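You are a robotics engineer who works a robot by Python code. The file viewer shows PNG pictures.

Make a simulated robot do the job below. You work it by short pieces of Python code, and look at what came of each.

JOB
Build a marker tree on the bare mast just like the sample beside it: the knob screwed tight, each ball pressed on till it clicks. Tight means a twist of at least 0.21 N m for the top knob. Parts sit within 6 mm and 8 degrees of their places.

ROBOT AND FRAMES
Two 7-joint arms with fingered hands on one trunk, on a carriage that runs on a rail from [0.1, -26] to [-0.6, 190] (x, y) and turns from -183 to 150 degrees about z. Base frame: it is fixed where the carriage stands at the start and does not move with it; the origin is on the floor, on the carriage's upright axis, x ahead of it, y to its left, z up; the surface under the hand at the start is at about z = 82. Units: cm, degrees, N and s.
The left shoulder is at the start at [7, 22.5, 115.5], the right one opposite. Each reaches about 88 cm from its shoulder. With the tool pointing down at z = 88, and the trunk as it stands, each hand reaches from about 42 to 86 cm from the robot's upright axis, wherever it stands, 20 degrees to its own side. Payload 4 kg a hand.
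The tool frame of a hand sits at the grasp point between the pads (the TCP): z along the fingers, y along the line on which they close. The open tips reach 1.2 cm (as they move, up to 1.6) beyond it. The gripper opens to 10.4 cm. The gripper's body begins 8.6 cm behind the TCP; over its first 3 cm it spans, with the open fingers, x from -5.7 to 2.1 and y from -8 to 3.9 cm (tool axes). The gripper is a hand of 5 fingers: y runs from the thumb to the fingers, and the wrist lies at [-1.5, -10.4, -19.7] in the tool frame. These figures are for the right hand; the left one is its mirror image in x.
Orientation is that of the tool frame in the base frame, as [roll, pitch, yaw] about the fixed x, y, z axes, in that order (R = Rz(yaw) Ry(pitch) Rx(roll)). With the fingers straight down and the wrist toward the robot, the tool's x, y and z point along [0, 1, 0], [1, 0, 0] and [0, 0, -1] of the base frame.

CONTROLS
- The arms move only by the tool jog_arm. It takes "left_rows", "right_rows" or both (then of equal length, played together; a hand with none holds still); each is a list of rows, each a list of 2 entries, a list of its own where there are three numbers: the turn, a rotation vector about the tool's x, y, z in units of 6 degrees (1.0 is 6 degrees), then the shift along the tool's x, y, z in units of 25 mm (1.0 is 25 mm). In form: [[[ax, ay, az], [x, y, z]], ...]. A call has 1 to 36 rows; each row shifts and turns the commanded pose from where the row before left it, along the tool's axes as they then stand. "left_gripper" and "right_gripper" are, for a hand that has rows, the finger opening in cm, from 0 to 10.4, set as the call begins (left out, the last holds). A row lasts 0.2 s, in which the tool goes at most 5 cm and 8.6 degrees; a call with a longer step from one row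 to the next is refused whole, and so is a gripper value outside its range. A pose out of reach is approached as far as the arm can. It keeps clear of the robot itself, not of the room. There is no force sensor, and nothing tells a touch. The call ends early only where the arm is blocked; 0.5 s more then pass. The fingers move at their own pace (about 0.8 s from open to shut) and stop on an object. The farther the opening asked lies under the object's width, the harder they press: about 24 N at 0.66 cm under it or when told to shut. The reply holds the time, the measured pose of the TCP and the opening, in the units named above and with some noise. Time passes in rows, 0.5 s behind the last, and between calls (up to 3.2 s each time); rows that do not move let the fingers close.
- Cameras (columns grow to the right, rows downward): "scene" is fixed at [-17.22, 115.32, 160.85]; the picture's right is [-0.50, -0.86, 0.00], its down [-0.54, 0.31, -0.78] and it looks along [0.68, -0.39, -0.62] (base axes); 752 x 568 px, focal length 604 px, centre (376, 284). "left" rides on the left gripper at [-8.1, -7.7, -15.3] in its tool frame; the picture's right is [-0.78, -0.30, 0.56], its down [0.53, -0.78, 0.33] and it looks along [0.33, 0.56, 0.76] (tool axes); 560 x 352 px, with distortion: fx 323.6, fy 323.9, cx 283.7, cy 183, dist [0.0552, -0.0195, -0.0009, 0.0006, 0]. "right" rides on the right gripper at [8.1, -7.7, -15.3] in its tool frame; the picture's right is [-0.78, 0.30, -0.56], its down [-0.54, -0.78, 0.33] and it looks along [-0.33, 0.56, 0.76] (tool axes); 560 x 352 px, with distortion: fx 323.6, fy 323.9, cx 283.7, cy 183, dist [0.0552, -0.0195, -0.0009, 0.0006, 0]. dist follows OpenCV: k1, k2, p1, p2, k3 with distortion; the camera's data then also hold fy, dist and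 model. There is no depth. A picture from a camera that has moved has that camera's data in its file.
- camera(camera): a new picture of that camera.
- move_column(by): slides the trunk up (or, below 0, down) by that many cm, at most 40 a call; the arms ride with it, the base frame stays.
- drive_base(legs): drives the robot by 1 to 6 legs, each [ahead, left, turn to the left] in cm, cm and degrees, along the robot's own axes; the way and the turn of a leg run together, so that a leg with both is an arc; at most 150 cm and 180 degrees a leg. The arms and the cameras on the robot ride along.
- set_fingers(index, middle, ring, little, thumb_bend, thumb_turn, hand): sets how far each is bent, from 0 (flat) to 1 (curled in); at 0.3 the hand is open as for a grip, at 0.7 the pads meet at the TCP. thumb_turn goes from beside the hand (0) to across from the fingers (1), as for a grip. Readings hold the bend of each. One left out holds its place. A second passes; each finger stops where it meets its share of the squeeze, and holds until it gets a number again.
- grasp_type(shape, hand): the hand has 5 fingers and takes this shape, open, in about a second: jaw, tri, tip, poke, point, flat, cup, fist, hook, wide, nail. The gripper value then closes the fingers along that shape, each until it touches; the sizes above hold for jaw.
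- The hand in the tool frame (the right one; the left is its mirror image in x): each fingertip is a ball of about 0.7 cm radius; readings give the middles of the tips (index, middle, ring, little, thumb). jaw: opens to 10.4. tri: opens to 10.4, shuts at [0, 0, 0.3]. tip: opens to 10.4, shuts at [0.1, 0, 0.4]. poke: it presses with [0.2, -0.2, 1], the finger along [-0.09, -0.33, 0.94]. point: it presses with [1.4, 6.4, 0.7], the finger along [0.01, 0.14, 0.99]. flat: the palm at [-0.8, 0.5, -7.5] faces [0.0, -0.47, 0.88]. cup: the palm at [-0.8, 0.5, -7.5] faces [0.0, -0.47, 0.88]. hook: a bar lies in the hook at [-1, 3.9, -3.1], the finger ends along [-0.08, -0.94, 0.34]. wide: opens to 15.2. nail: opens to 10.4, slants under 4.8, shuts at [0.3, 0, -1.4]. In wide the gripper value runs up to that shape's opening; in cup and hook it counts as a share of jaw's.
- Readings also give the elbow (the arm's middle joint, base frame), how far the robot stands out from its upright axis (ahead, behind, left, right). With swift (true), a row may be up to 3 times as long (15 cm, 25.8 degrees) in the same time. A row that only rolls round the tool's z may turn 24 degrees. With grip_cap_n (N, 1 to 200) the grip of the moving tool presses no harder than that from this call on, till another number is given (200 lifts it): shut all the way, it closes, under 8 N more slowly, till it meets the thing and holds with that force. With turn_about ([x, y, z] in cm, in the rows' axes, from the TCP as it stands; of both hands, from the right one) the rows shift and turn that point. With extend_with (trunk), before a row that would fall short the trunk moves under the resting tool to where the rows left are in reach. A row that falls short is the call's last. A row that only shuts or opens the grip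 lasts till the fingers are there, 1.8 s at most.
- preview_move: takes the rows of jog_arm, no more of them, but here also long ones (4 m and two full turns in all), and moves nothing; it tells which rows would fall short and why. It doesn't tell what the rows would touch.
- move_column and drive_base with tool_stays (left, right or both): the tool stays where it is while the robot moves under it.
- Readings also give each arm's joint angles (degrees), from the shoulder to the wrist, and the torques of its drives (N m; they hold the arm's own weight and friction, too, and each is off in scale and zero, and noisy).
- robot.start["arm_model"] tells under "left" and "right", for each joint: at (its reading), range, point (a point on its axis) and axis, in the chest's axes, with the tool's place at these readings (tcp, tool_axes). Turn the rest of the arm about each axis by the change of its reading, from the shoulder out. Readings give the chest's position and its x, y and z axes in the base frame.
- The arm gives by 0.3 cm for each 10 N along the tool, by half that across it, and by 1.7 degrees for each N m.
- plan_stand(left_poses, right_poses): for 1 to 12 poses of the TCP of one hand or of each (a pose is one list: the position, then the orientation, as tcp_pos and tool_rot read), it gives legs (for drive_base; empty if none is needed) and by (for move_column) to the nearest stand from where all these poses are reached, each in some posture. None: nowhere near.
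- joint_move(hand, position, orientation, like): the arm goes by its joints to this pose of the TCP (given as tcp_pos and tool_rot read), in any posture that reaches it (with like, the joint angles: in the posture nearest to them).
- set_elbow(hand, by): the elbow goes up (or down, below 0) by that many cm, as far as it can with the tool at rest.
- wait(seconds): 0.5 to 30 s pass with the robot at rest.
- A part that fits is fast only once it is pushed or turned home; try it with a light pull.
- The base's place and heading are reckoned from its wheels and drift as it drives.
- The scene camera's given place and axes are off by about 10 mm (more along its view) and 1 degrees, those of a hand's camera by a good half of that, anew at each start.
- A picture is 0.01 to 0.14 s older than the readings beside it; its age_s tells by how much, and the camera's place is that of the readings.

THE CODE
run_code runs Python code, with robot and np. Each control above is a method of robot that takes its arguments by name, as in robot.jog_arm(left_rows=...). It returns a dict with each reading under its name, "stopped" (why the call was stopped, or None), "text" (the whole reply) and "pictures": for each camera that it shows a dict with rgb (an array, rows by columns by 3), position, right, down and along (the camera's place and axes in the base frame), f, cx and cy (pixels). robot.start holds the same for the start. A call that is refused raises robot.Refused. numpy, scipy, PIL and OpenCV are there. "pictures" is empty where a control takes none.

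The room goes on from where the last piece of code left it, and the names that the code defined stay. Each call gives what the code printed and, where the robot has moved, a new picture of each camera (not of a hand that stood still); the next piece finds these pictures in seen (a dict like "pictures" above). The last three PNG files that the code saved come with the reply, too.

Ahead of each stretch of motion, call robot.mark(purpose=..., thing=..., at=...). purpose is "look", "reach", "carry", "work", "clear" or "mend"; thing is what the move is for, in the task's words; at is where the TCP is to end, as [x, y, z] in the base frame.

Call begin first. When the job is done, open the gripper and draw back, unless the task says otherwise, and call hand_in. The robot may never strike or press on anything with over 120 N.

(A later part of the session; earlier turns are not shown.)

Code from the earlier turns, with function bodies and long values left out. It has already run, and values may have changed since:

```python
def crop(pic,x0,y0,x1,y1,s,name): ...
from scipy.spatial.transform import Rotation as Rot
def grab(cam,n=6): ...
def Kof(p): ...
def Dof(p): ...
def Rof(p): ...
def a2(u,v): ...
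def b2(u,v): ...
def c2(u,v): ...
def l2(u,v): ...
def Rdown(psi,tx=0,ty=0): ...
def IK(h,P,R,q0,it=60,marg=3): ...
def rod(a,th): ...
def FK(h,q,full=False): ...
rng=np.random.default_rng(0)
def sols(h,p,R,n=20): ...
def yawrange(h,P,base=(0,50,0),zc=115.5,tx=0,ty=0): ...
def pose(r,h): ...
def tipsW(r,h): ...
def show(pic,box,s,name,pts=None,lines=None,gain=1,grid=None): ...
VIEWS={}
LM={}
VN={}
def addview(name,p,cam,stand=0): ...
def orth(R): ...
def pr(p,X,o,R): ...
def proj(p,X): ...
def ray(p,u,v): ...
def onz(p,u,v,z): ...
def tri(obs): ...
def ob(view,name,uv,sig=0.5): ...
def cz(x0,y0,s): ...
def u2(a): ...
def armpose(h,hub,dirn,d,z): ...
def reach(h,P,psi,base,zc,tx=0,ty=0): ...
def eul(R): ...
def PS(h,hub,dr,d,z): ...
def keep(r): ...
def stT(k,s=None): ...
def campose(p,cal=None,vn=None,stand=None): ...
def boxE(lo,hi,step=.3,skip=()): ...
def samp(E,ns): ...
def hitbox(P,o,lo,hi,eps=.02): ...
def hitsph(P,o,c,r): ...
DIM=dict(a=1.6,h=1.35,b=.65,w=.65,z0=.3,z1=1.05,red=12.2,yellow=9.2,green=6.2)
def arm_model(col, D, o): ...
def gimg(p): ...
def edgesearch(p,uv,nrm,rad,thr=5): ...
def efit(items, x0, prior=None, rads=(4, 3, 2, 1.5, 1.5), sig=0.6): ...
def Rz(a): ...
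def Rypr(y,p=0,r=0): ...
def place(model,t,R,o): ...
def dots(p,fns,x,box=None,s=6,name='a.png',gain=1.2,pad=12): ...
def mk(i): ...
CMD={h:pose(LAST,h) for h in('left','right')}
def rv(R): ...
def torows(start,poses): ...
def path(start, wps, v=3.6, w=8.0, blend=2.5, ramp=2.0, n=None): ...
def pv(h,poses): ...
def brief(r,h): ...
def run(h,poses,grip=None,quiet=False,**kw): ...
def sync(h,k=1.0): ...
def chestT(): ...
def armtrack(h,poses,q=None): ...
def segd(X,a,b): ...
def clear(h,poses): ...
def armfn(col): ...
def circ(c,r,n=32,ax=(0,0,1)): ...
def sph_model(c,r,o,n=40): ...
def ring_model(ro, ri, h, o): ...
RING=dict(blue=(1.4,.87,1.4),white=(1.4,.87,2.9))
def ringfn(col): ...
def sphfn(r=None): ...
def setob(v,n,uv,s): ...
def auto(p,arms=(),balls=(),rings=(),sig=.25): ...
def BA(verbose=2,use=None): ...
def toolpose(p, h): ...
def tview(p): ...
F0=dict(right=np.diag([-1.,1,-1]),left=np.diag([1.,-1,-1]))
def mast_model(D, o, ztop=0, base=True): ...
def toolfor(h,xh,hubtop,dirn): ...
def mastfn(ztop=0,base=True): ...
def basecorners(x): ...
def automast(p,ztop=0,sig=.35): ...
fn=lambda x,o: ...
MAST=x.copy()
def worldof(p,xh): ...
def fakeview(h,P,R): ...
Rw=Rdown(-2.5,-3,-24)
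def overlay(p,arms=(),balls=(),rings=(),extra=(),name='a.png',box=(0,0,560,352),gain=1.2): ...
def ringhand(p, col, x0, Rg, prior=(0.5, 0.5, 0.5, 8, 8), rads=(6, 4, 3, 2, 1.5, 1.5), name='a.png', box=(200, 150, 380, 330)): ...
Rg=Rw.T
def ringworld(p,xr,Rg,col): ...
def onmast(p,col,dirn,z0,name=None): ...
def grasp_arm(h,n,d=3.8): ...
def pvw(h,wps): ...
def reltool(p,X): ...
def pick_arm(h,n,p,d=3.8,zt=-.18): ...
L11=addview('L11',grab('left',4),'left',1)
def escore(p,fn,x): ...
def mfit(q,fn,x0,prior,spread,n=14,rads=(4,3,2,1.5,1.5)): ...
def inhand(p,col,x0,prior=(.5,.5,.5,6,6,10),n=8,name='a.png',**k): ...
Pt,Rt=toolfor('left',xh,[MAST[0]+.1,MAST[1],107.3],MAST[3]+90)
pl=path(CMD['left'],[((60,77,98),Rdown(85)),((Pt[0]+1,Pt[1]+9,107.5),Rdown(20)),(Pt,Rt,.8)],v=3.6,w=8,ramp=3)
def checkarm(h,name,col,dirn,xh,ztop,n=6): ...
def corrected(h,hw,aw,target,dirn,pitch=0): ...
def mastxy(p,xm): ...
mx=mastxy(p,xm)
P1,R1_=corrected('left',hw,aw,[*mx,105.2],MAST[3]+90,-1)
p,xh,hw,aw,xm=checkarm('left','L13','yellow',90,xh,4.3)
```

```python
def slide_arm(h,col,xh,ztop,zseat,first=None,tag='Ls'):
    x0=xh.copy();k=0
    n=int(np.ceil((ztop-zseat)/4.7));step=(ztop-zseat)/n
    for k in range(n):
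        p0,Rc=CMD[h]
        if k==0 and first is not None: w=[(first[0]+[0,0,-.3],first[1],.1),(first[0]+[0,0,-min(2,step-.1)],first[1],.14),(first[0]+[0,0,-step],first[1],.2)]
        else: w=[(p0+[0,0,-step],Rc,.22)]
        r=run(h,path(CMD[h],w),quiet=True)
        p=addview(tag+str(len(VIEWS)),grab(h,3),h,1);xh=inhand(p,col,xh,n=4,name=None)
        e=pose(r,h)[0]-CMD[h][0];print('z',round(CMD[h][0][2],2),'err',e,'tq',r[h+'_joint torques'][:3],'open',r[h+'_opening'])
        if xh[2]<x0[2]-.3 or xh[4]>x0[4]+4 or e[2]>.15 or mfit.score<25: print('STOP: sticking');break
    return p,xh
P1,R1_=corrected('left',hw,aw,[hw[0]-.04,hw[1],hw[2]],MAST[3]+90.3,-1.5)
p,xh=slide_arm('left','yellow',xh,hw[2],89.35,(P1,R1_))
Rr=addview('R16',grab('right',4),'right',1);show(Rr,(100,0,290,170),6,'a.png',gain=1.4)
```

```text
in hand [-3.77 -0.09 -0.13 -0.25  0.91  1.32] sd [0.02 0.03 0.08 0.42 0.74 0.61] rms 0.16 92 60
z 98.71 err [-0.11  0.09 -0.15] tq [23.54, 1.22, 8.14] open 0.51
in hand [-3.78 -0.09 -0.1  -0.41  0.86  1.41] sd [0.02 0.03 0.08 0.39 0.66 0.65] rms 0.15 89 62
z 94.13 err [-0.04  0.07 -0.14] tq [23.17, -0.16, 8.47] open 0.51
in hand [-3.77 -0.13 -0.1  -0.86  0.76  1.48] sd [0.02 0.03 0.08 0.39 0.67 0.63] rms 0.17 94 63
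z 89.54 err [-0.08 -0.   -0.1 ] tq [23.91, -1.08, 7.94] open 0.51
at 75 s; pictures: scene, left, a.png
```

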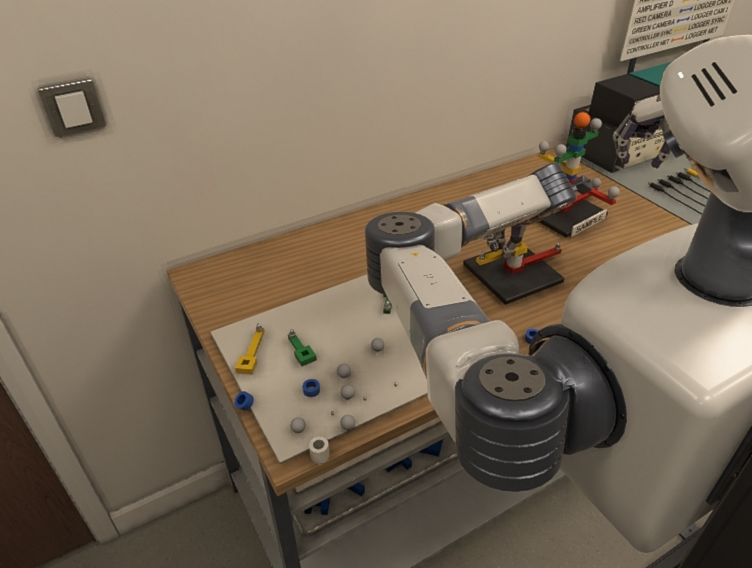

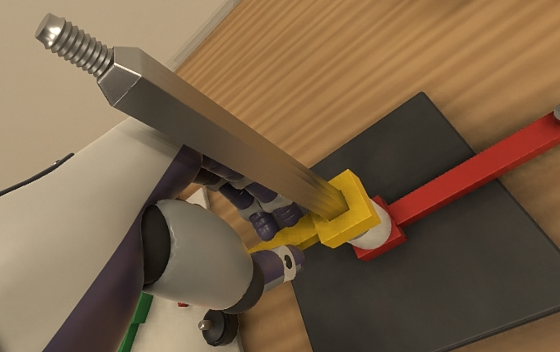

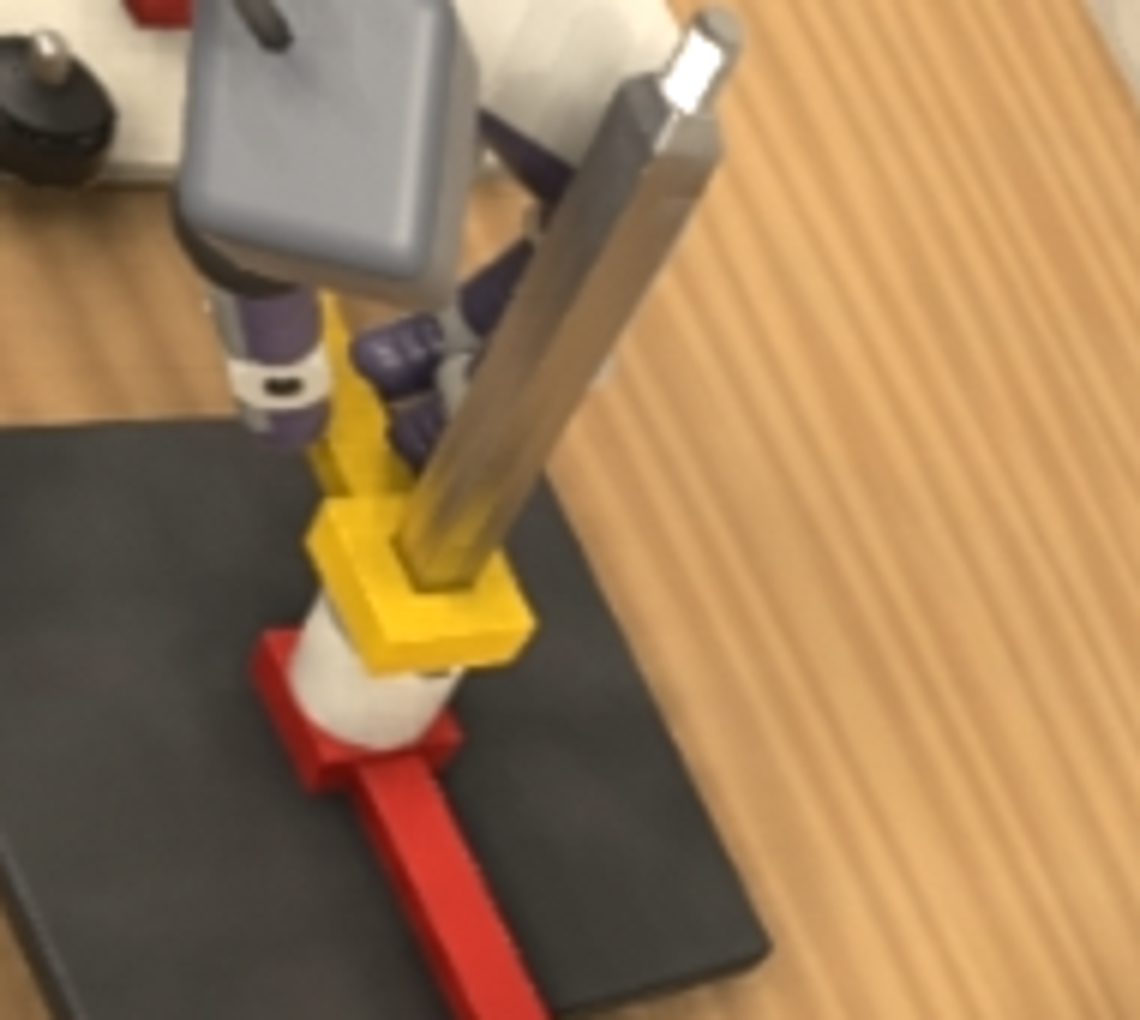

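```python
p0,Rc=CMD['left']
robot.mark(purpose='clear',thing='first yellow arm',at=list(p0+[0,3,6]))
r=run('left',[(p0,Rc)]+path(CMD['left'],[(p0+[0,.3,3.5],Rc,.45),(p0+[0,3,6],Rc,.6)]),grip=4.3,quiet=True)
Pb=LM['b1']+[0,.15,-1.32+1.42]
robot.mark(purpose='reach',thing='first blue spacer',at=list(Pb))
pl=path(CMD['left'],[((44,53,94),Rdown(-2.5,-2,-15)),(Pb+[0,0,4.5],Rw,.7)],ramp=3);pv('left',pl+[(Pb,Rw)]);clear('left',pl)
r=run('left',pl)
L14=addview('L14',grab('left',5),'left',1)
overlay(L14,['red1','g1'],['orange'],['b1'],[lambda x,o:mastfn(6)(MAST,o)])
Rr=addview('R17',grab('right',4),'right',1);onmast(Rr,'yellow',90,89.05)
```

```text
11 every row is in reach
left fingertips at the last pose, as now bent (base frame): [[40.0, 51.3, 83.6], [40.1, 52.8, 82.8], [36.4, 56.8, 87.4], [36.3, 58.2, 87.5], [34.2, 52.2, 83.0]]
arm axis clearance {'mast': np.float64(18.4), 's_top': np.float64(42.0), 's_gL': np.float64(39.1)} allok True q end [ 69.   9. -96. 124.  22. -91. 120.] elbow [ 38.34  91.47 103.07]
left t 80.5 stopped None pos [37.1  52.22 87.91] err [-0.12  0.01 -0.08] roterr [-0.   -0.09 -0.06] open 4.49
  tips [[-0.83, 2.88, 0.3], [0.85, 2.81, 0.43], [2.45, -0.7, -5.56], [3.72, -0.77, -6.21], [0.05, -3.0, 0.29]] bend [0.53, 0.53, 0.95, 0.96, 0.52, 1.0]
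  q [69.0, 8.7, -96.3, 124.1, 22.0, -90.8, 119.9] tq [18.02, -1.51, 7.58, 0.86, -1.13, 0.09, 0.02] elbow [38.25, 91.69, 103.21] chest [-0.15, 65.72, 115.56]
hub top z, yaw, pitch [89.18  1.01  1.23 -0.03  0.  ] 0.18 120
at 81 s; pictures: scene, left, a.png
```

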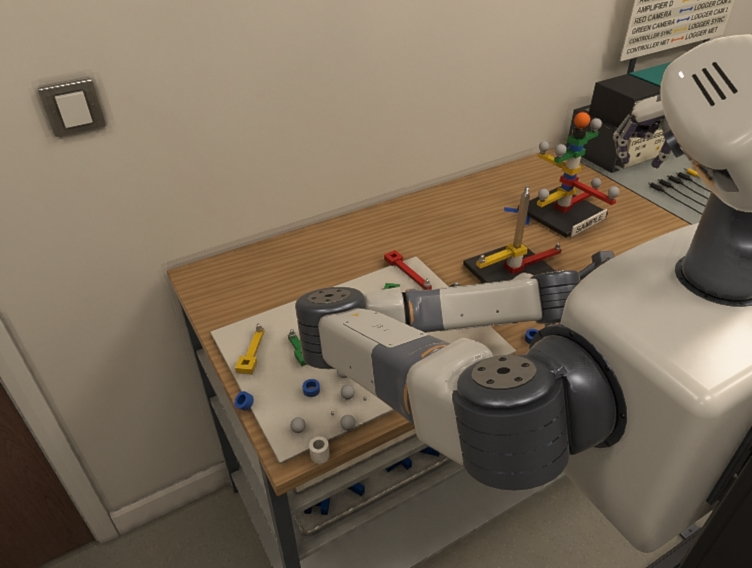

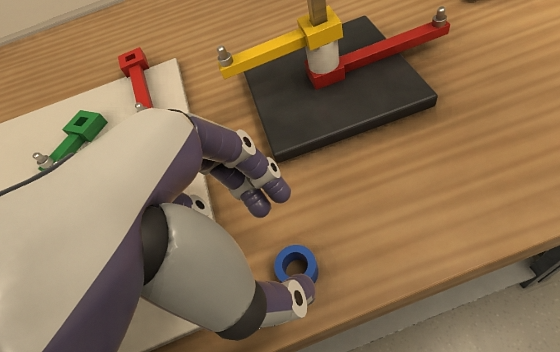

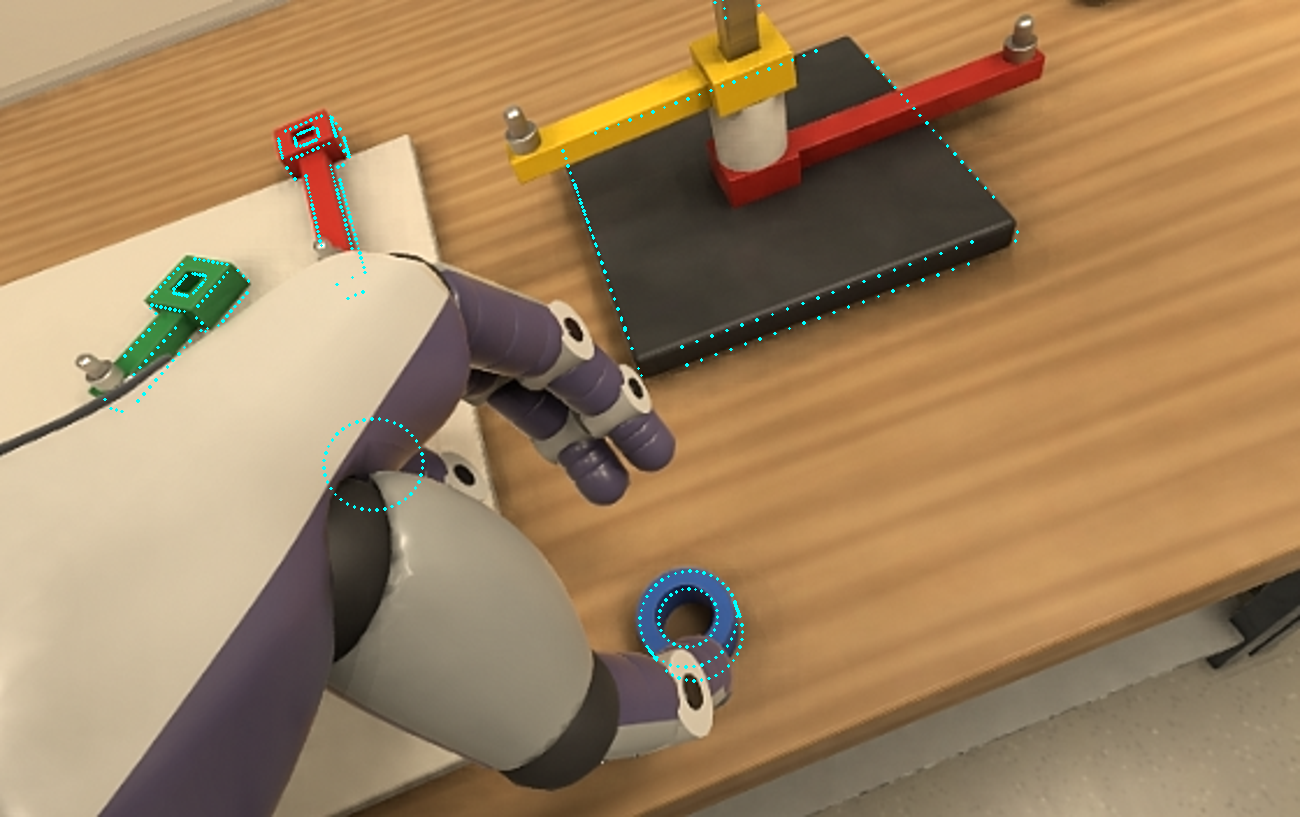

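```python
auto(L14,['red1','g1'],[],['b1']);automast(L14,6);automast(VIEWS['L12'],4.3)
BA(1);MAST[:3]=np.mean([LM['bc%d'%i] for i in range(4)],0);print(MAST,LM['b1'],VN['L14'])
def pick_ring(h,n,p,dz,force,side=.1):
    xt,A=reltool(p,LM[n]);p0,Rc=CMD[h];rel=A@xt
    ex=Rc[:,0].copy();ex[2]=0;ex/=np.linalg.norm(ex)
    Pg=p0+rel+[0,0,dz]+side*ex*(1 if h=='left' else -1);print('move',Pg-p0,'to',Pg)
    run(h,path(CMD[h],[(Pg+[0,0,1.8],Rc,.5),(Pg,Rc,.22)]))
    run(h,[CMD[h]],grip=0,grip_cap_n=force)
def ringhand(p,col,x0,Rg,prior=(.5,.5,.5,8,8),n=6,name='a.png',box=(200,150,380,330)):
    q=tview(p);fn=lambda x,o: place(lambda ol:ring_model(*RING[col],ol),x[:3],Rg@Rypr(0,*x[3:5]),o)
    x=mfit(q,fn,x0,prior,[.12,.12,.1,4,4],n);print('ring in hand',x,'sd',efit.sd,'rms',round(efit.rms,2),efit.n,round(mfit.score),'offset',Rg.T@x[:3])
    if name:dots(q,[fn],x,box=box,name=name,s=6)
    return x
pick_ring('left','b1',L14,.12,9)
robot.mark(purpose='carry',thing='first blue spacer',at=[54.2,42.8,90.6])
p0,Rc=CMD['left']
r=run('left',path(CMD['left'],[(p0+[0,0,4],Rc,.5)]))
L15=addview('L15',grab('left',4),'left',1)
xr=ringhand(L15,'blue',np.r_[Rg@[0,-.1,-.1],0,0],Rg,n=10)
```

```text
L14 [('red1', 0.18, 136.0, -175.1), ('g1', 0.17, 100.0, 140.3), ('b1', 0.14, 89.0)]
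L14 mast [54.17 42.91 83.67 -2.35] 0.22 124
L12 mast [54.01 42.92 83.66 -2.42] 0.15 137
{'scene': array([-0.35,  0.64, -1.07,  0.79,  0.65, -0.17]), 'left': array([ 0.12,  0.24,  0.14,  0.2 , -0.1 ,  0.12]), 'right': array([-0.59, -0.08,  0.47, -0.77, -0.12, -0.03])} {0: array([0.  , 0.04, 0.02]), 1: array([0., 0., 0.])} cost 53.3 450
sd [0.15 0.18 0.11 0.1  0.08 0.05 0.05 0.05 0.06 0.09 0.08 0.07 0.06 0.06 0.06 0.1  0.1  0.07 0.09 0.11 0.1 ]
[('L0', 'tl2', [-0.8, -1.2]), ('R0', 'tr0', [-0.1, 1.1]), ('R0', 'tr2', [0.3, 1.8]), ('R2', 'tr0_2', [-1.1, 0.4])]
[54.17 42.85 83.55 -2.63] [37.23 52.08 83.43] [-0.04 -0.02 -0.02  0.01 -0.08  0.01]
move [ 0.07  0.02 -4.4 ] to [37.29 52.23 83.59]
left t 82.1 stopped None pos [37.28 52.3  83.47] err [-0.01  0.07 -0.12] roterr [-0.   -0.09 -0.06] open 4.49
  tips [[-0.83, 2.88, 0.3], [0.85, 2.81, 0.43], [2.45, -0.7, -5.56], [3.72, -0.77, -6.21], [0.05, -3.0, 0.29]] bend [0.53, 0.53, 0.95, 0.96, 0.52, 1.0]
  q [66.0, 9.4, -101.1, 121.0, 16.6, -86.7, 121.4] tq [17.67, -0.94, 7.39, 1.25, -1.24, 0.11, 0.09] elbow [37.57, 91.95, 101.22] chest [-0.35, 65.8, 115.48]
left t 83.7 stopped None pos [37.27 52.31 83.49] err [-0.02  0.08 -0.1 ] roterr [-0.   -0.09 -0.06] open 2.14
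  tips [[-0.91, 1.35, 0.44], [0.86, 1.69, 0.43], [2.45, -0.7, -5.56], [3.72, -0.77, -6.21], [0.04, -2.34, 0.3]] bend [0.63, 0.62, 0.95, 0.96, 0.59, 1.0]
  q [66.1, 9.4, -101.0, 121.0, 16.7, -86.8, 121.4] tq [17.68, -1.26, 7.3, 1.46, -0.96, 0.08, 0.02] elbow [37.34, 92.0, 101.39] chest [-0.36, 65.81, 115.48]
left t 85.2 stopped None pos [37.31 52.33 87.6 ] err [0.02 0.1  0.01] roterr [-0.   -0.09 -0.06] open 2.3
  tips [[-0.83, 1.47, 0.38], [0.85, 1.64, 0.24], [2.49, -0.47, -6.44], [3.59, -0.59, -7.04], [-0.02, -1.98, 0.17]] bend [0.64, 0.63, 1.0, 1.0, 0.59, 1.0]
  q [69.1, 8.9, -96.7, 123.9, 21.9, -90.3, 120.0] tq [18.67, -1.16, 7.67, 0.79, -1.16, 0.21, 0.06] elbow [38.2, 91.52, 103.29] chest [-0.25, 65.8, 115.5]
ring in hand [ 0.06 -0.04  0.26 -0.17 -0.44] sd [0.04 0.04 0.08 1.11 1.1 ] rms 0.17 89 59 offset [-0.03 -0.05 -0.26]
at 85 s; pictures: scene, left, a.png
```

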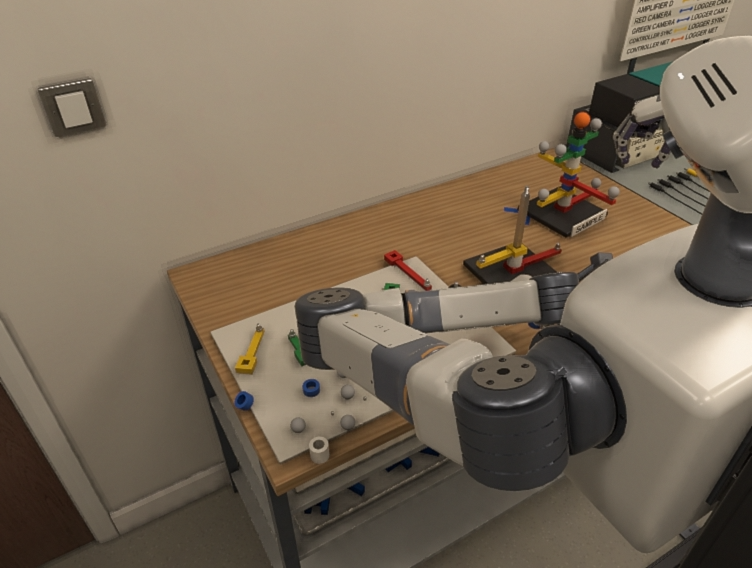

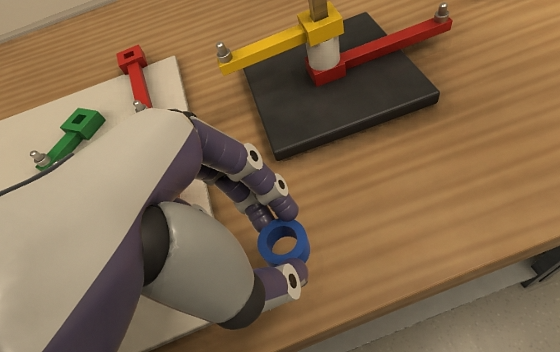

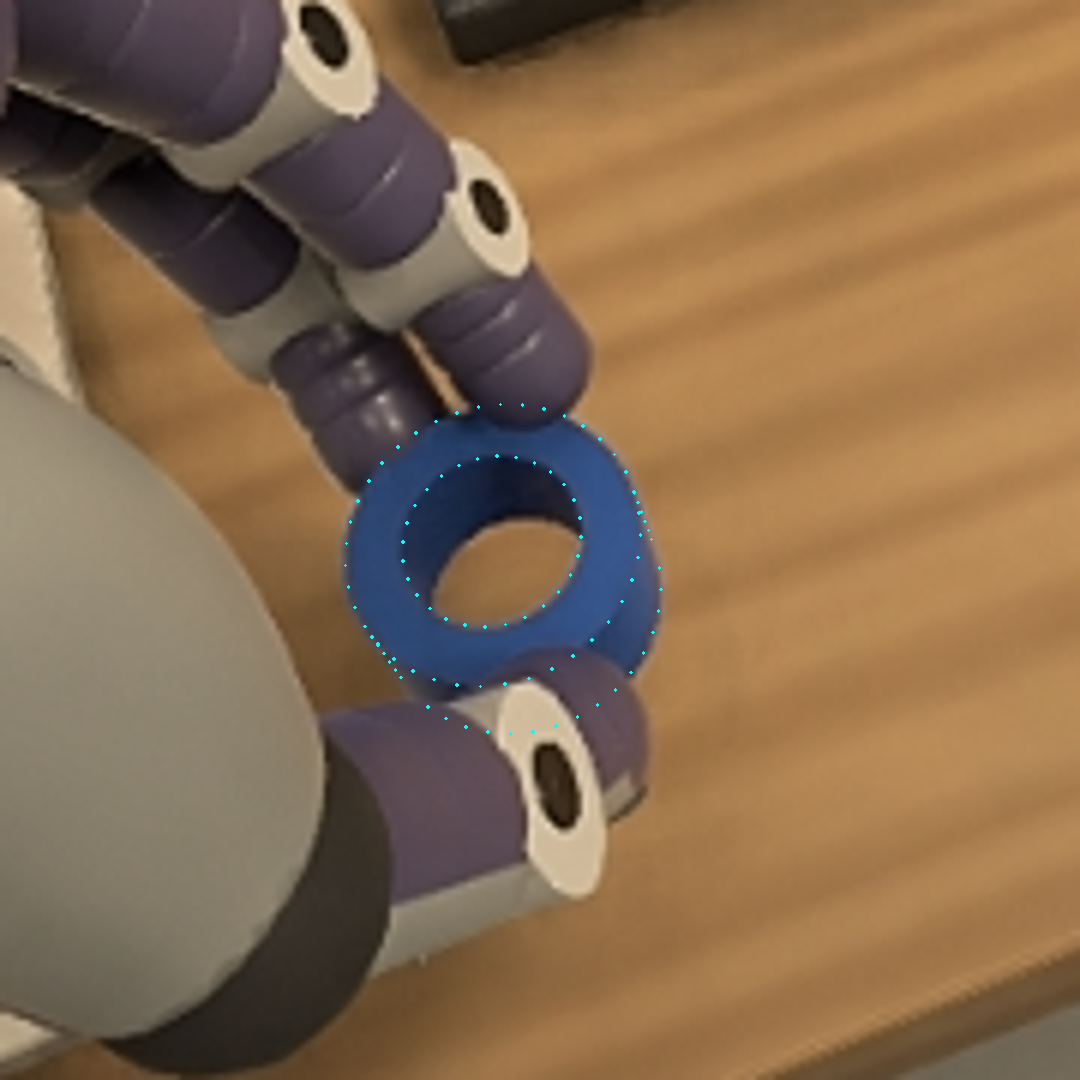

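```python
def checkring(h,name,col,xr,Rg,ztop,n=5,draw=True):
    p=addview(name,grab(h,5),h,1);xr=ringhand(p,col,xr,Rg,n=n,name=None);top,bot,ax=ringworld(p,xr,Rg,col)
    xm=efit([(p,mastfn(ztop))],MAST,prior=[.5,.5,.02,.5],rads=(4,3,2,1.5));mx=mastxy(p,xm);print('ring top',top,'bot',bot,'mast in this view',xm,round(efit.rms,2),efit.n)
    d=mx-(.4*top+.6*bot)[:2];print('needed shift',d)
    if draw:dots(p,[lambda x,o:mastfn(ztop)(xm,o)],None,box=(200,130,460,352) if h=='left' else(100,130,360,352),name='a.png',gain=1.3)
    return p,xr,top,np.r_[d,0]
off=Rg.T@xr[:3]
Pt=np.array([MAST[0]-off[0]+.08,MAST[1]-off[1]-.05,105.9])
pl=path(CMD['left'],[((41,50,101),Rw),((48.5,45.5,106.4),Rw),(Pt,Rw,.7)],ramp=3);clear('left',pl)
r=run('left',pl)
p,xr,top,d=checkring('left','L16','blue',xr,Rg,6)
```

```text
arm axis clearance {'mast': np.float64(24.5), 's_top': np.float64(44.9), 's_gL': np.float64(43.1)} allok True q end [ 87.  -5. -75.  84.  47. -81.  93.] elbow [ 40.39  83.34 114.48]
left t 88.3 stopped None pos [ 54.31  43.03 105.82] err [ 0.03  0.18 -0.08] roterr [-0.   -0.09 -0.06] open 2.03
  tips [[-0.75, 1.21, 0.29], [0.85, 1.81, 0.43], [2.53, -0.56, -6.66], [3.7, -0.48, -6.94], [-0.03, -1.84, 0.27]] bend [0.68, 0.63, 1.0, 1.0, 0.61, 1.0]
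  q [95.0, -3.5, -83.6, 84.7, 54.3, -74.1, 98.2] tq [23.64, 1.22, 8.74, -0.82, -1.11, 0.54, 0.07] elbow [40.25, 83.99, 119.01] chest [-0.18, 65.84, 115.7]
ring in hand [0.01 0.06 0.36 5.77 9.85] sd [0.04 0.04 0.08 1.11 0.88] rms 0.14 83 57 offset [ 0.07 -0.14 -0.33]
ring top [ 54.26  42.64 105.4 ] bot [ 54.14  42.87 104.1 ] mast in this view [54.13 42.71 83.55 -2.34] 0.24 119
needed shift [-0.05 -0.07]
at 88 s; pictures: scene, left, a.png
```

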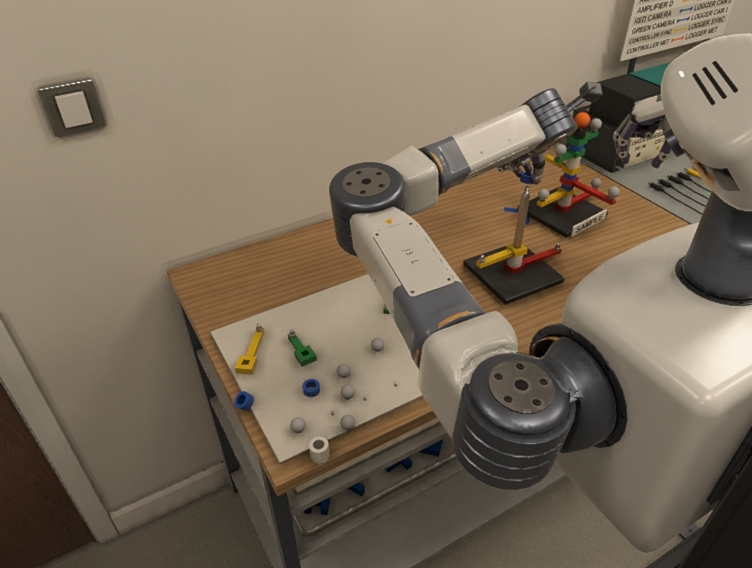

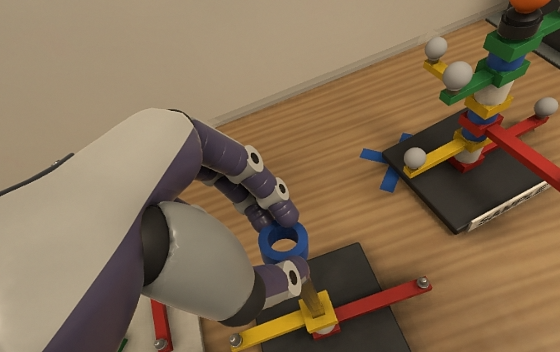

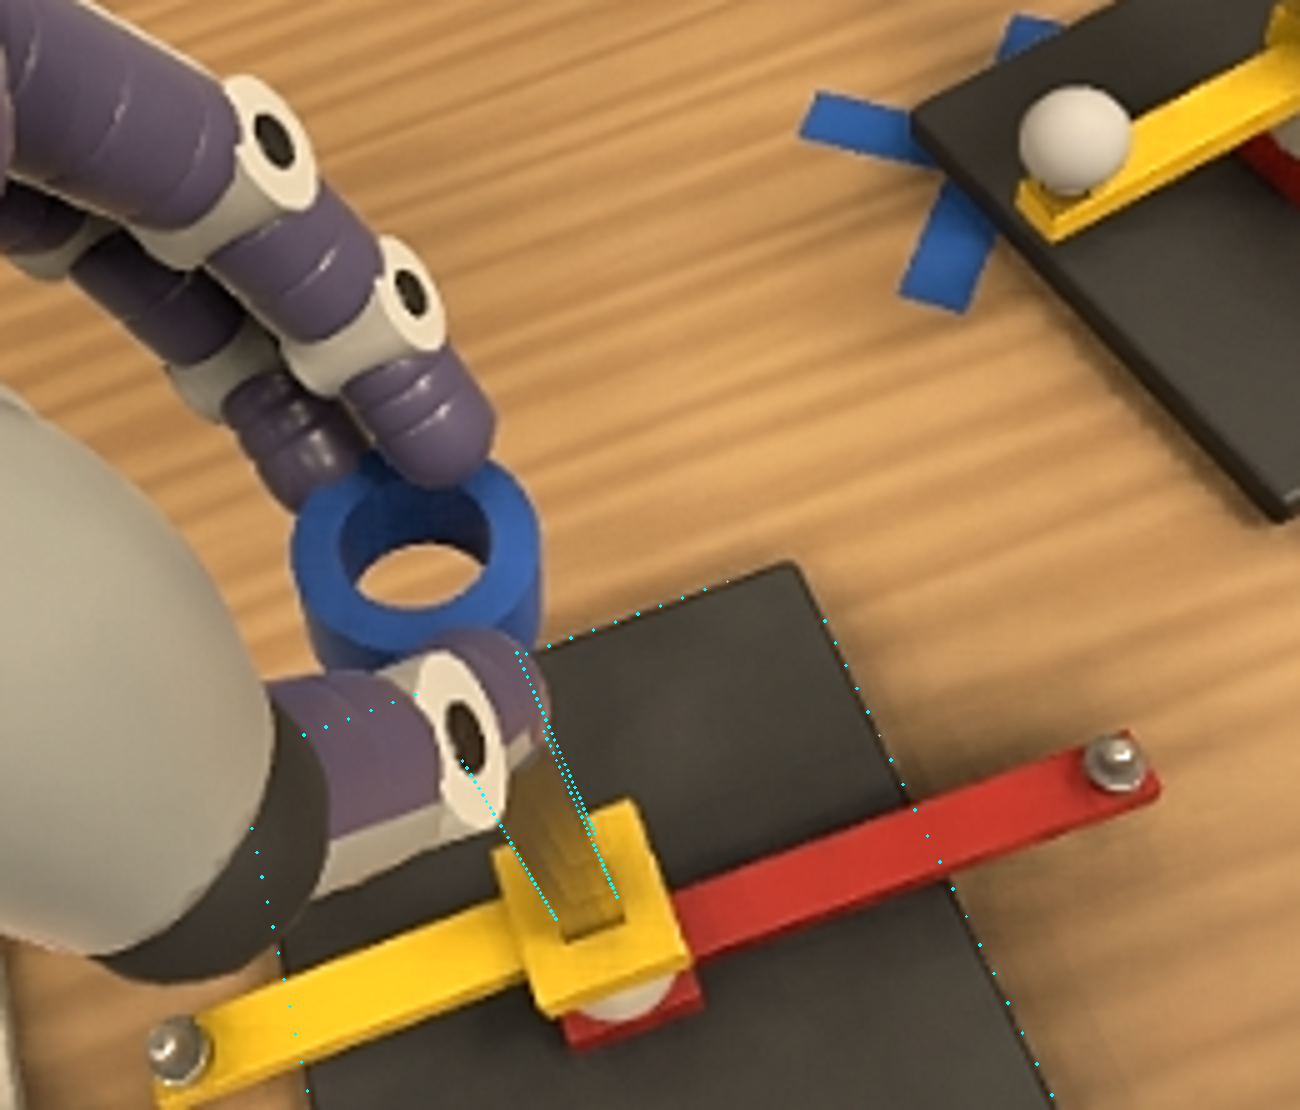

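```python
def ring_corr(h,p,xr,Rg,col,d,k=1.0):
    top,bot,ax=ringworld(p,xr,Rg,col);c=.4*top+.6*bot
    w=np.cross(ax,[0,0,1]);D=Rot.from_rotvec(k*w/np.linalg.norm(w)*np.arcsin(np.linalg.norm(w))).as_matrix()
    p0,Rc=CMD[h];rel=Rc@(xr[:3]-Rg@Rypr(0,*xr[3:5])[:,2]*.6*RING[col][2])
    return p0+rel+d-D@rel,D@Rc
P1,R1_=ring_corr('left',p,xr,Rg,'blue',d)
r=run('left',path(CMD['left'],[(P1+[0,0,-.5],R1_,.6),(P1+[0,0,-2.3],R1_,.22)],ramp=1.5))
p,xr,top,d=checkring('left','L17','blue',xr,Rg,6)
Rr=addview('R18',grab('right',4),'right',1);show(Rr,(160,0,280,90),8,'b.png',gain=1.4)
```

```text
left t 90.0 stopped None pos [ 54.08  43.06 103.48] err [-0.04  0.09 -0.1 ] roterr [ 0.19  0.26 -0.08] open 2.02
  tips [[-0.78, 1.29, 0.41], [0.85, 1.81, 0.43], [2.53, -0.56, -6.66], [3.7, -0.48, -6.94], [0.0, -1.82, 0.33]] bend [0.66, 0.63, 1.0, 1.0, 0.61, 1.0]
  q [90.1, 1.7, -87.1, 93.8, 40.5, -66.6, 110.6] tq [23.57, -0.24, 9.2, -0.89, -1.27, 0.52, 0.04] elbow [40.55, 87.17, 115.73] chest [-0.07, 65.75, 115.58]
ring in hand [ 0.02  0.03  0.33  5.42 11.73] sd [0.04 0.04 0.08 1.19 0.87] rms 0.18 84 59 offset [ 0.04 -0.11 -0.31]
ring top [ 54.15  42.82 103.2 ] bot [ 54.15  42.87 101.88] mast in this view [54.2  42.82 83.55 -2.5 ] 0.2 81
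needed shift [ 0.05 -0.03]
at 90 s; pictures: scene, left, a.png, b.png
```

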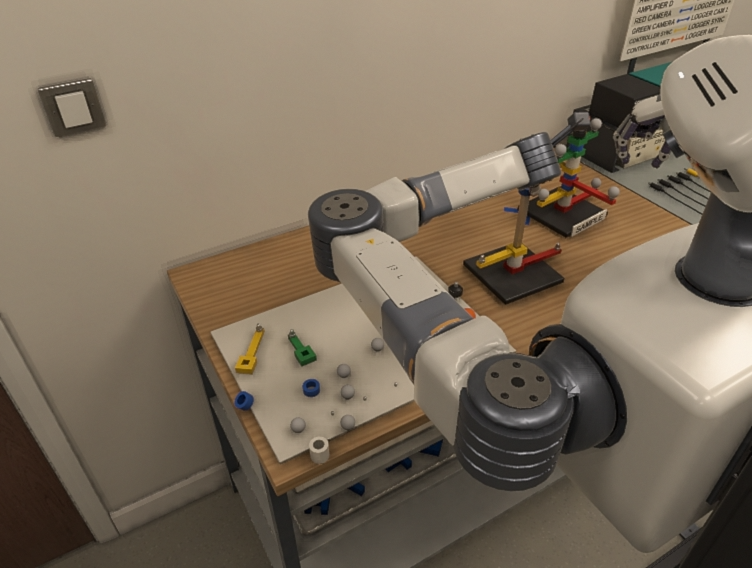

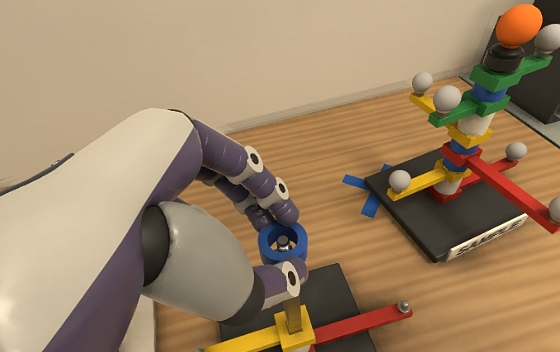

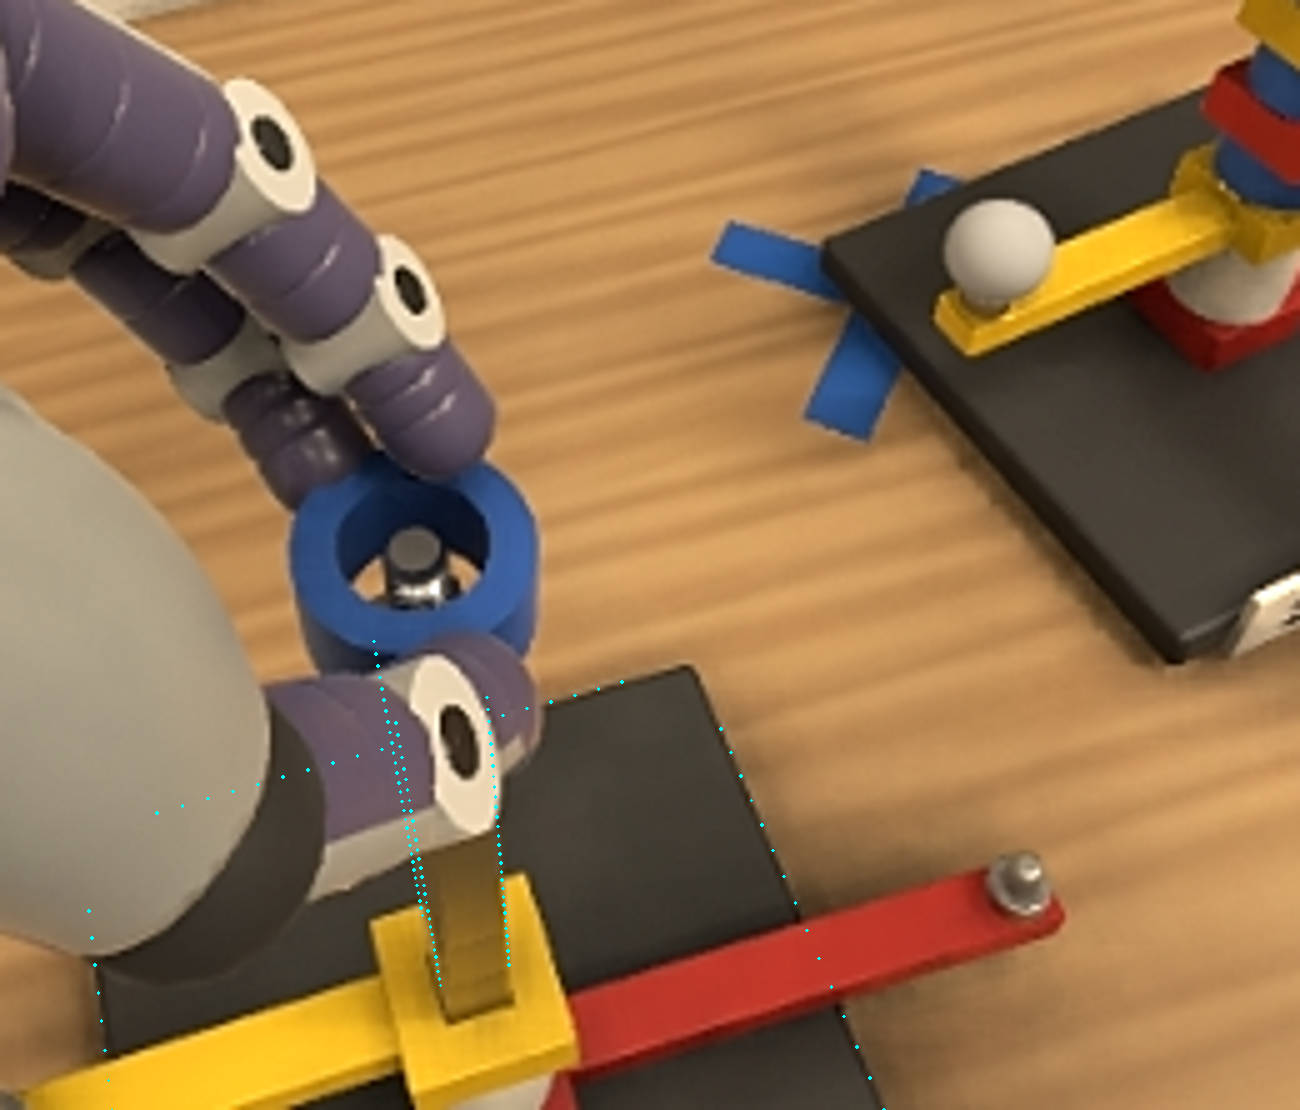

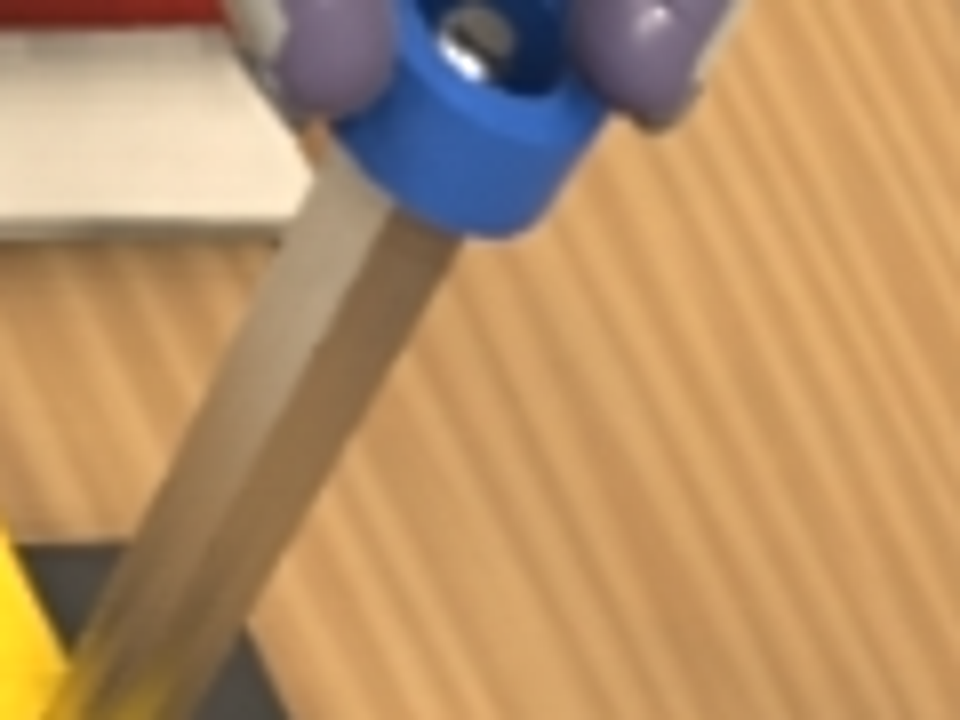

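```python
p0,Rc=CMD['left'];p1=p0+d
pl=path(CMD['left'],[(p1+[0,0,-.4],Rc,.1),(p1+[0,0,-2.4],Rc,.15),(p1+[0,0,-11.5],Rc,.3),(p1+[0,0,-12.5],Rc,.15)]);pv('left',pl);clear('left',pl)
r=run('left',pl)
Rr=addview('R19',grab('right',4),'right',1);show(Rr,(110,10,280,150),7,'b.png',gain=1.4)
```

```text
18 every row is in reach
left fingertips at the last pose, as now bent (base frame): [[55.4, 42.1, 91.3], [55.9, 43.5, 90.4], [53.1, 48.7, 94.9], [53.2, 49.9, 94.6], [52.3, 42.8, 90.5]]
arm axis clearance {'mast': np.float64(17.6), 's_top': np.float64(44.9), 's_gL': np.float64(40.3)} allok True q end [ 78.   1. -96.  91.  25. -60. 118.] elbow [ 40.2   87.09 108.55]
left t 93.8 stopped None pos [54.07 42.98 90.92] err [-0.1   0.05 -0.16] roterr [ 0.19  0.26 -0.08] open 2.01
  tips [[-0.78, 1.29, 0.41], [0.85, 1.81, 0.43], [2.53, -0.56, -6.66], [3.7, -0.48, -6.94], [0.0, -1.82, 0.33]] bend [0.65, 0.63, 1.0, 1.0, 0.61, 1.0]
  q [79.1, 1.2, -96.4, 90.8, 25.9, -59.9, 117.7] tq [23.11, -0.39, 8.91, 0.26, -1.18, 0.36, 0.02] elbow [39.73, 87.09, 108.88] chest [-0.19, 65.75, 115.47]
at 94 s; pictures: scene, left, b.png
```

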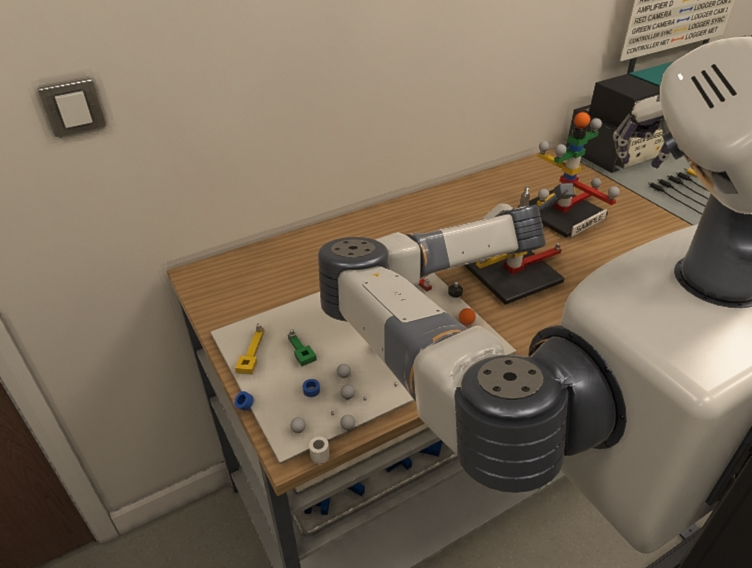

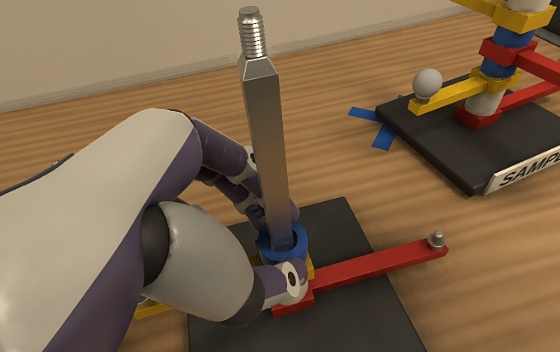

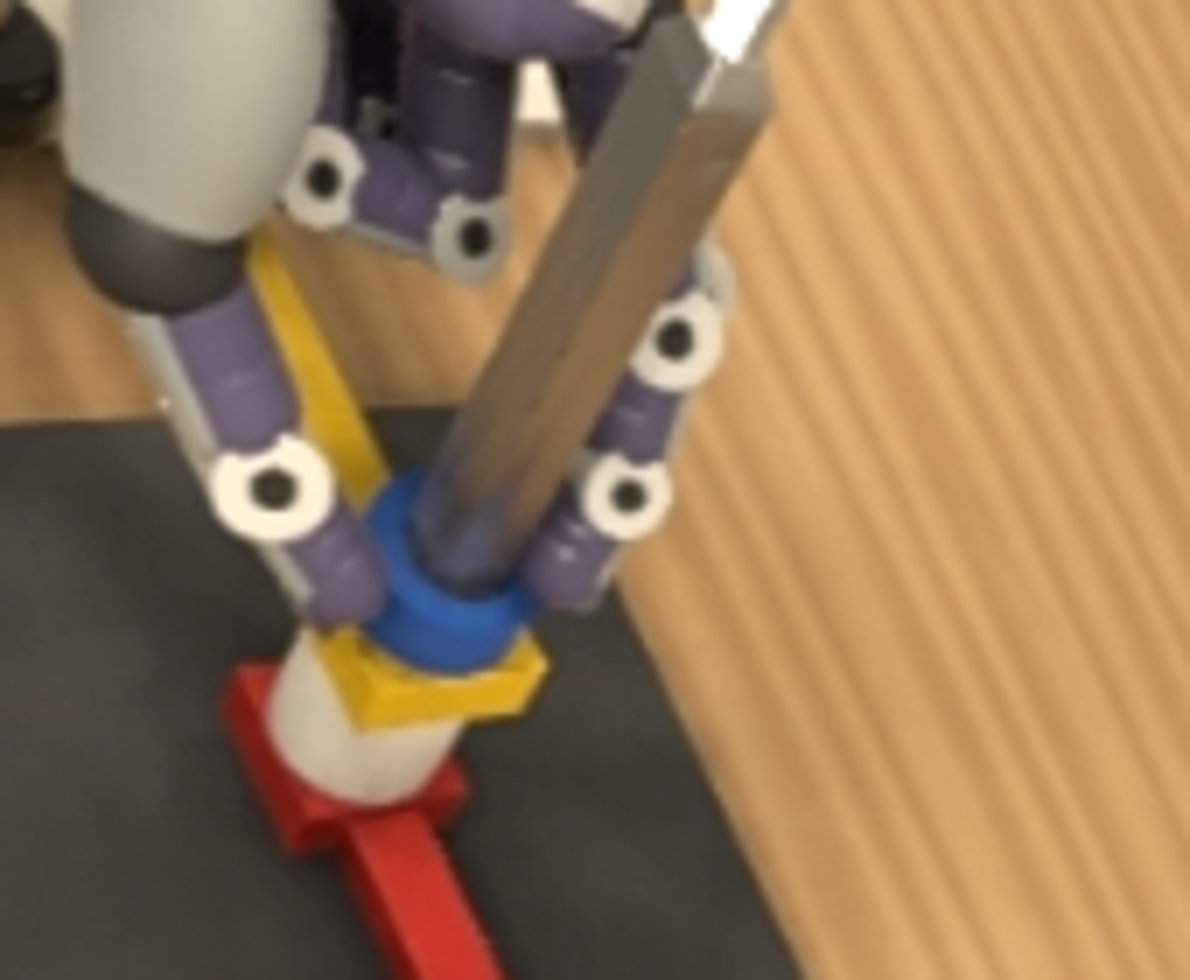

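```python
p0,Rc=CMD['left']
Rb=Rdown(-2.5,-2,-10);Pb=LM['b2']+[0,0,.0]
robot.mark(purpose='clear',thing='first blue spacer',at=list(Pb+[0,0,5]))
pl=[(p0,Rc)]+path(CMD['left'],[(p0+[0,4.5,4.5],Rc,.5),((49,75,96),Rdown(-2.5,-2,-18)),(Pb+[0,0,5],Rb)],ramp=2.5);clear('left',pl)
r=run('left',pl,grip=4.4)
L18=addview('L18',grab('left',5),'left',1)
sync('right',.3)
Pg,Rgp,psi=grasp_arm('right','red1');print(Pg,psi)
w=[((50,36,112),Rdown(10)),((60,56,108),Rdown(-55)),(Pg+[0,0,6],Rgp),(Pg,Rgp)]
pvw('right',w);clear('right',path(CMD['right'],w))
pvw('right',w+[(Pg+[0,0,6],Rgp),((60,56,107),Rdown(-88)),((50.4,43,107.3),Rdown(-92.6)),((50.4,43,92),Rdown(-92.6))])
```

```text
arm axis clearance {'mast': np.float64(17.6), 's_top': np.float64(44.9), 's_gL': np.float64(40.3)} allok True q end [  92.   80. -108.  131.   48.  -49.   68.] elbow [ 14.23 121.49 115.09]
left t 99.4 stopped None pos [46.18 93.01 89.24] err [0.17 0.12 0.01] roterr [-0.  -0.  -0.1] open 4.52
  tips [[-0.79, 3.0, 0.37], [0.93, 2.92, 0.41], [2.43, -0.71, -5.59], [3.6, -0.82, -6.15], [0.0, -2.94, 0.24]] bend [0.53, 0.53, 0.95, 0.96, 0.52, 1.0]
  q [88.1, 80.5, -104.2, 131.0, 48.1, -48.6, 67.2] tq [12.41, 0.41, 7.91, -0.04, -0.54, 0.84, 0.01] elbow [14.16, 121.57, 115.04] chest [-0.23, 65.84, 115.68]
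[66.25 61.98 84.08] -85.3327930353332
every row is in reach
right fingertips at the last pose, as now bent (base frame): [[67.4, 59.4, 83.6], [65.6, 59.2, 83.6], [63.8, 62.4, 89.5], [62.6, 62.4, 90.2], [66.1, 64.6, 83.7]]
arm axis clearance {'mast': np.float64(17.4), 's_top': np.float64(34.7), 's_gL': np.float64(35.7)} allok True q end [  80.  -13.  -99.   27.   62. -101.  126.] elbow [ 38.93  53.09 109.96]
every row is in reach
right fingertips at the last pose, as now bent (base frame): [[51.3, 40.3, 91.6], [49.5, 40.4, 91.6], [48.0, 43.7, 97.5], [46.8, 43.9, 98.2], [50.6, 45.6, 91.7]]
at 99 s; pictures: scene, left
```

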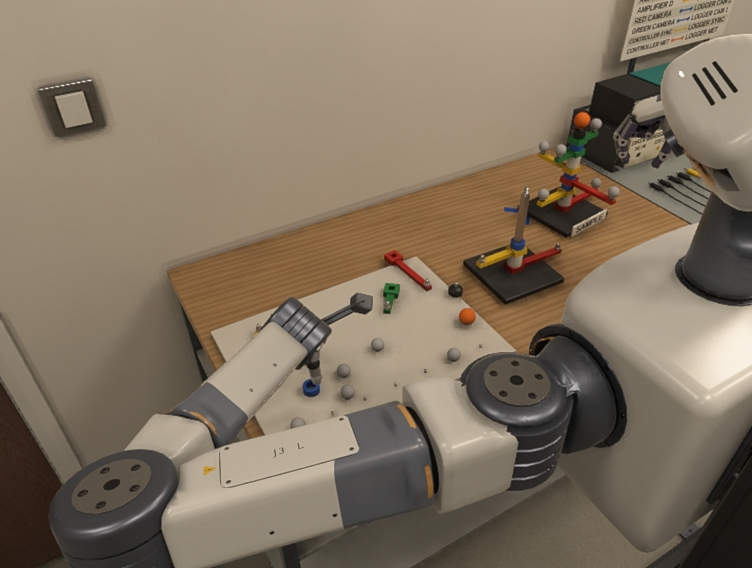

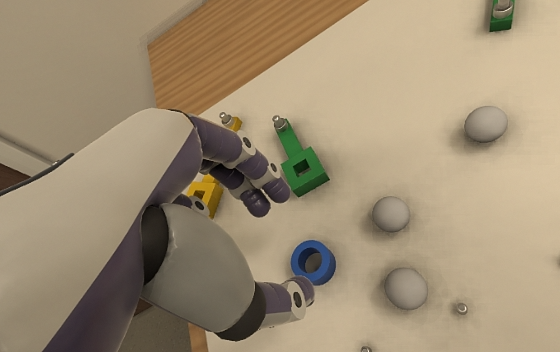

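```python
robot.mark(purpose='reach',thing='second red arm',at=list(Pg))
pl=path(CMD['right'],[((50,36,111),Rdown(5)),((59,54,107),Rdown(-45)),(Pg+[0,0,5],Rgp,.9)],ramp=3);clear('right',pl)
r=run('right',pl,grip=3.2)
R20=addview('R20',grab('right',5),'right',1)
overlay(R20,['red1','g1'],['orange','ball1'],[],[lambda x,o:mastfn(7)(MAST,o)])
```

```text
arm axis clearance {'mast': np.float64(15.7), 's_top': np.float64(33.9), 's_gL': np.float64(33.6)} allok True q end [  83.  -10.  -91.   34.   57. -108.  126.] elbow [ 39.67  51.44 111.87]
right t 103.8 stopped None pos [66.27 61.97 89.02] err [ 0.02 -0.01 -0.06] roterr [-0.02  0.3   0.13] open 3.42
  tips [[0.79, 2.32, 0.39], [-0.96, 2.3, 0.26], [-2.48, -0.67, -5.49], [-3.59, -0.79, -6.15], [-0.04, -2.34, 0.31]] bend [0.58, 0.58, 0.95, 0.96, 0.57, 1.0]
  q [87.2, -11.0, -102.3, 33.0, 69.6, -105.0, 127.1] tq [19.92, -0.42, 3.6, -0.71, -0.63, -0.33, 0.0] elbow [39.83, 51.88, 113.34] chest [-0.18, 65.84, 115.2]
at 104 s; pictures: scene, right, a.png
```

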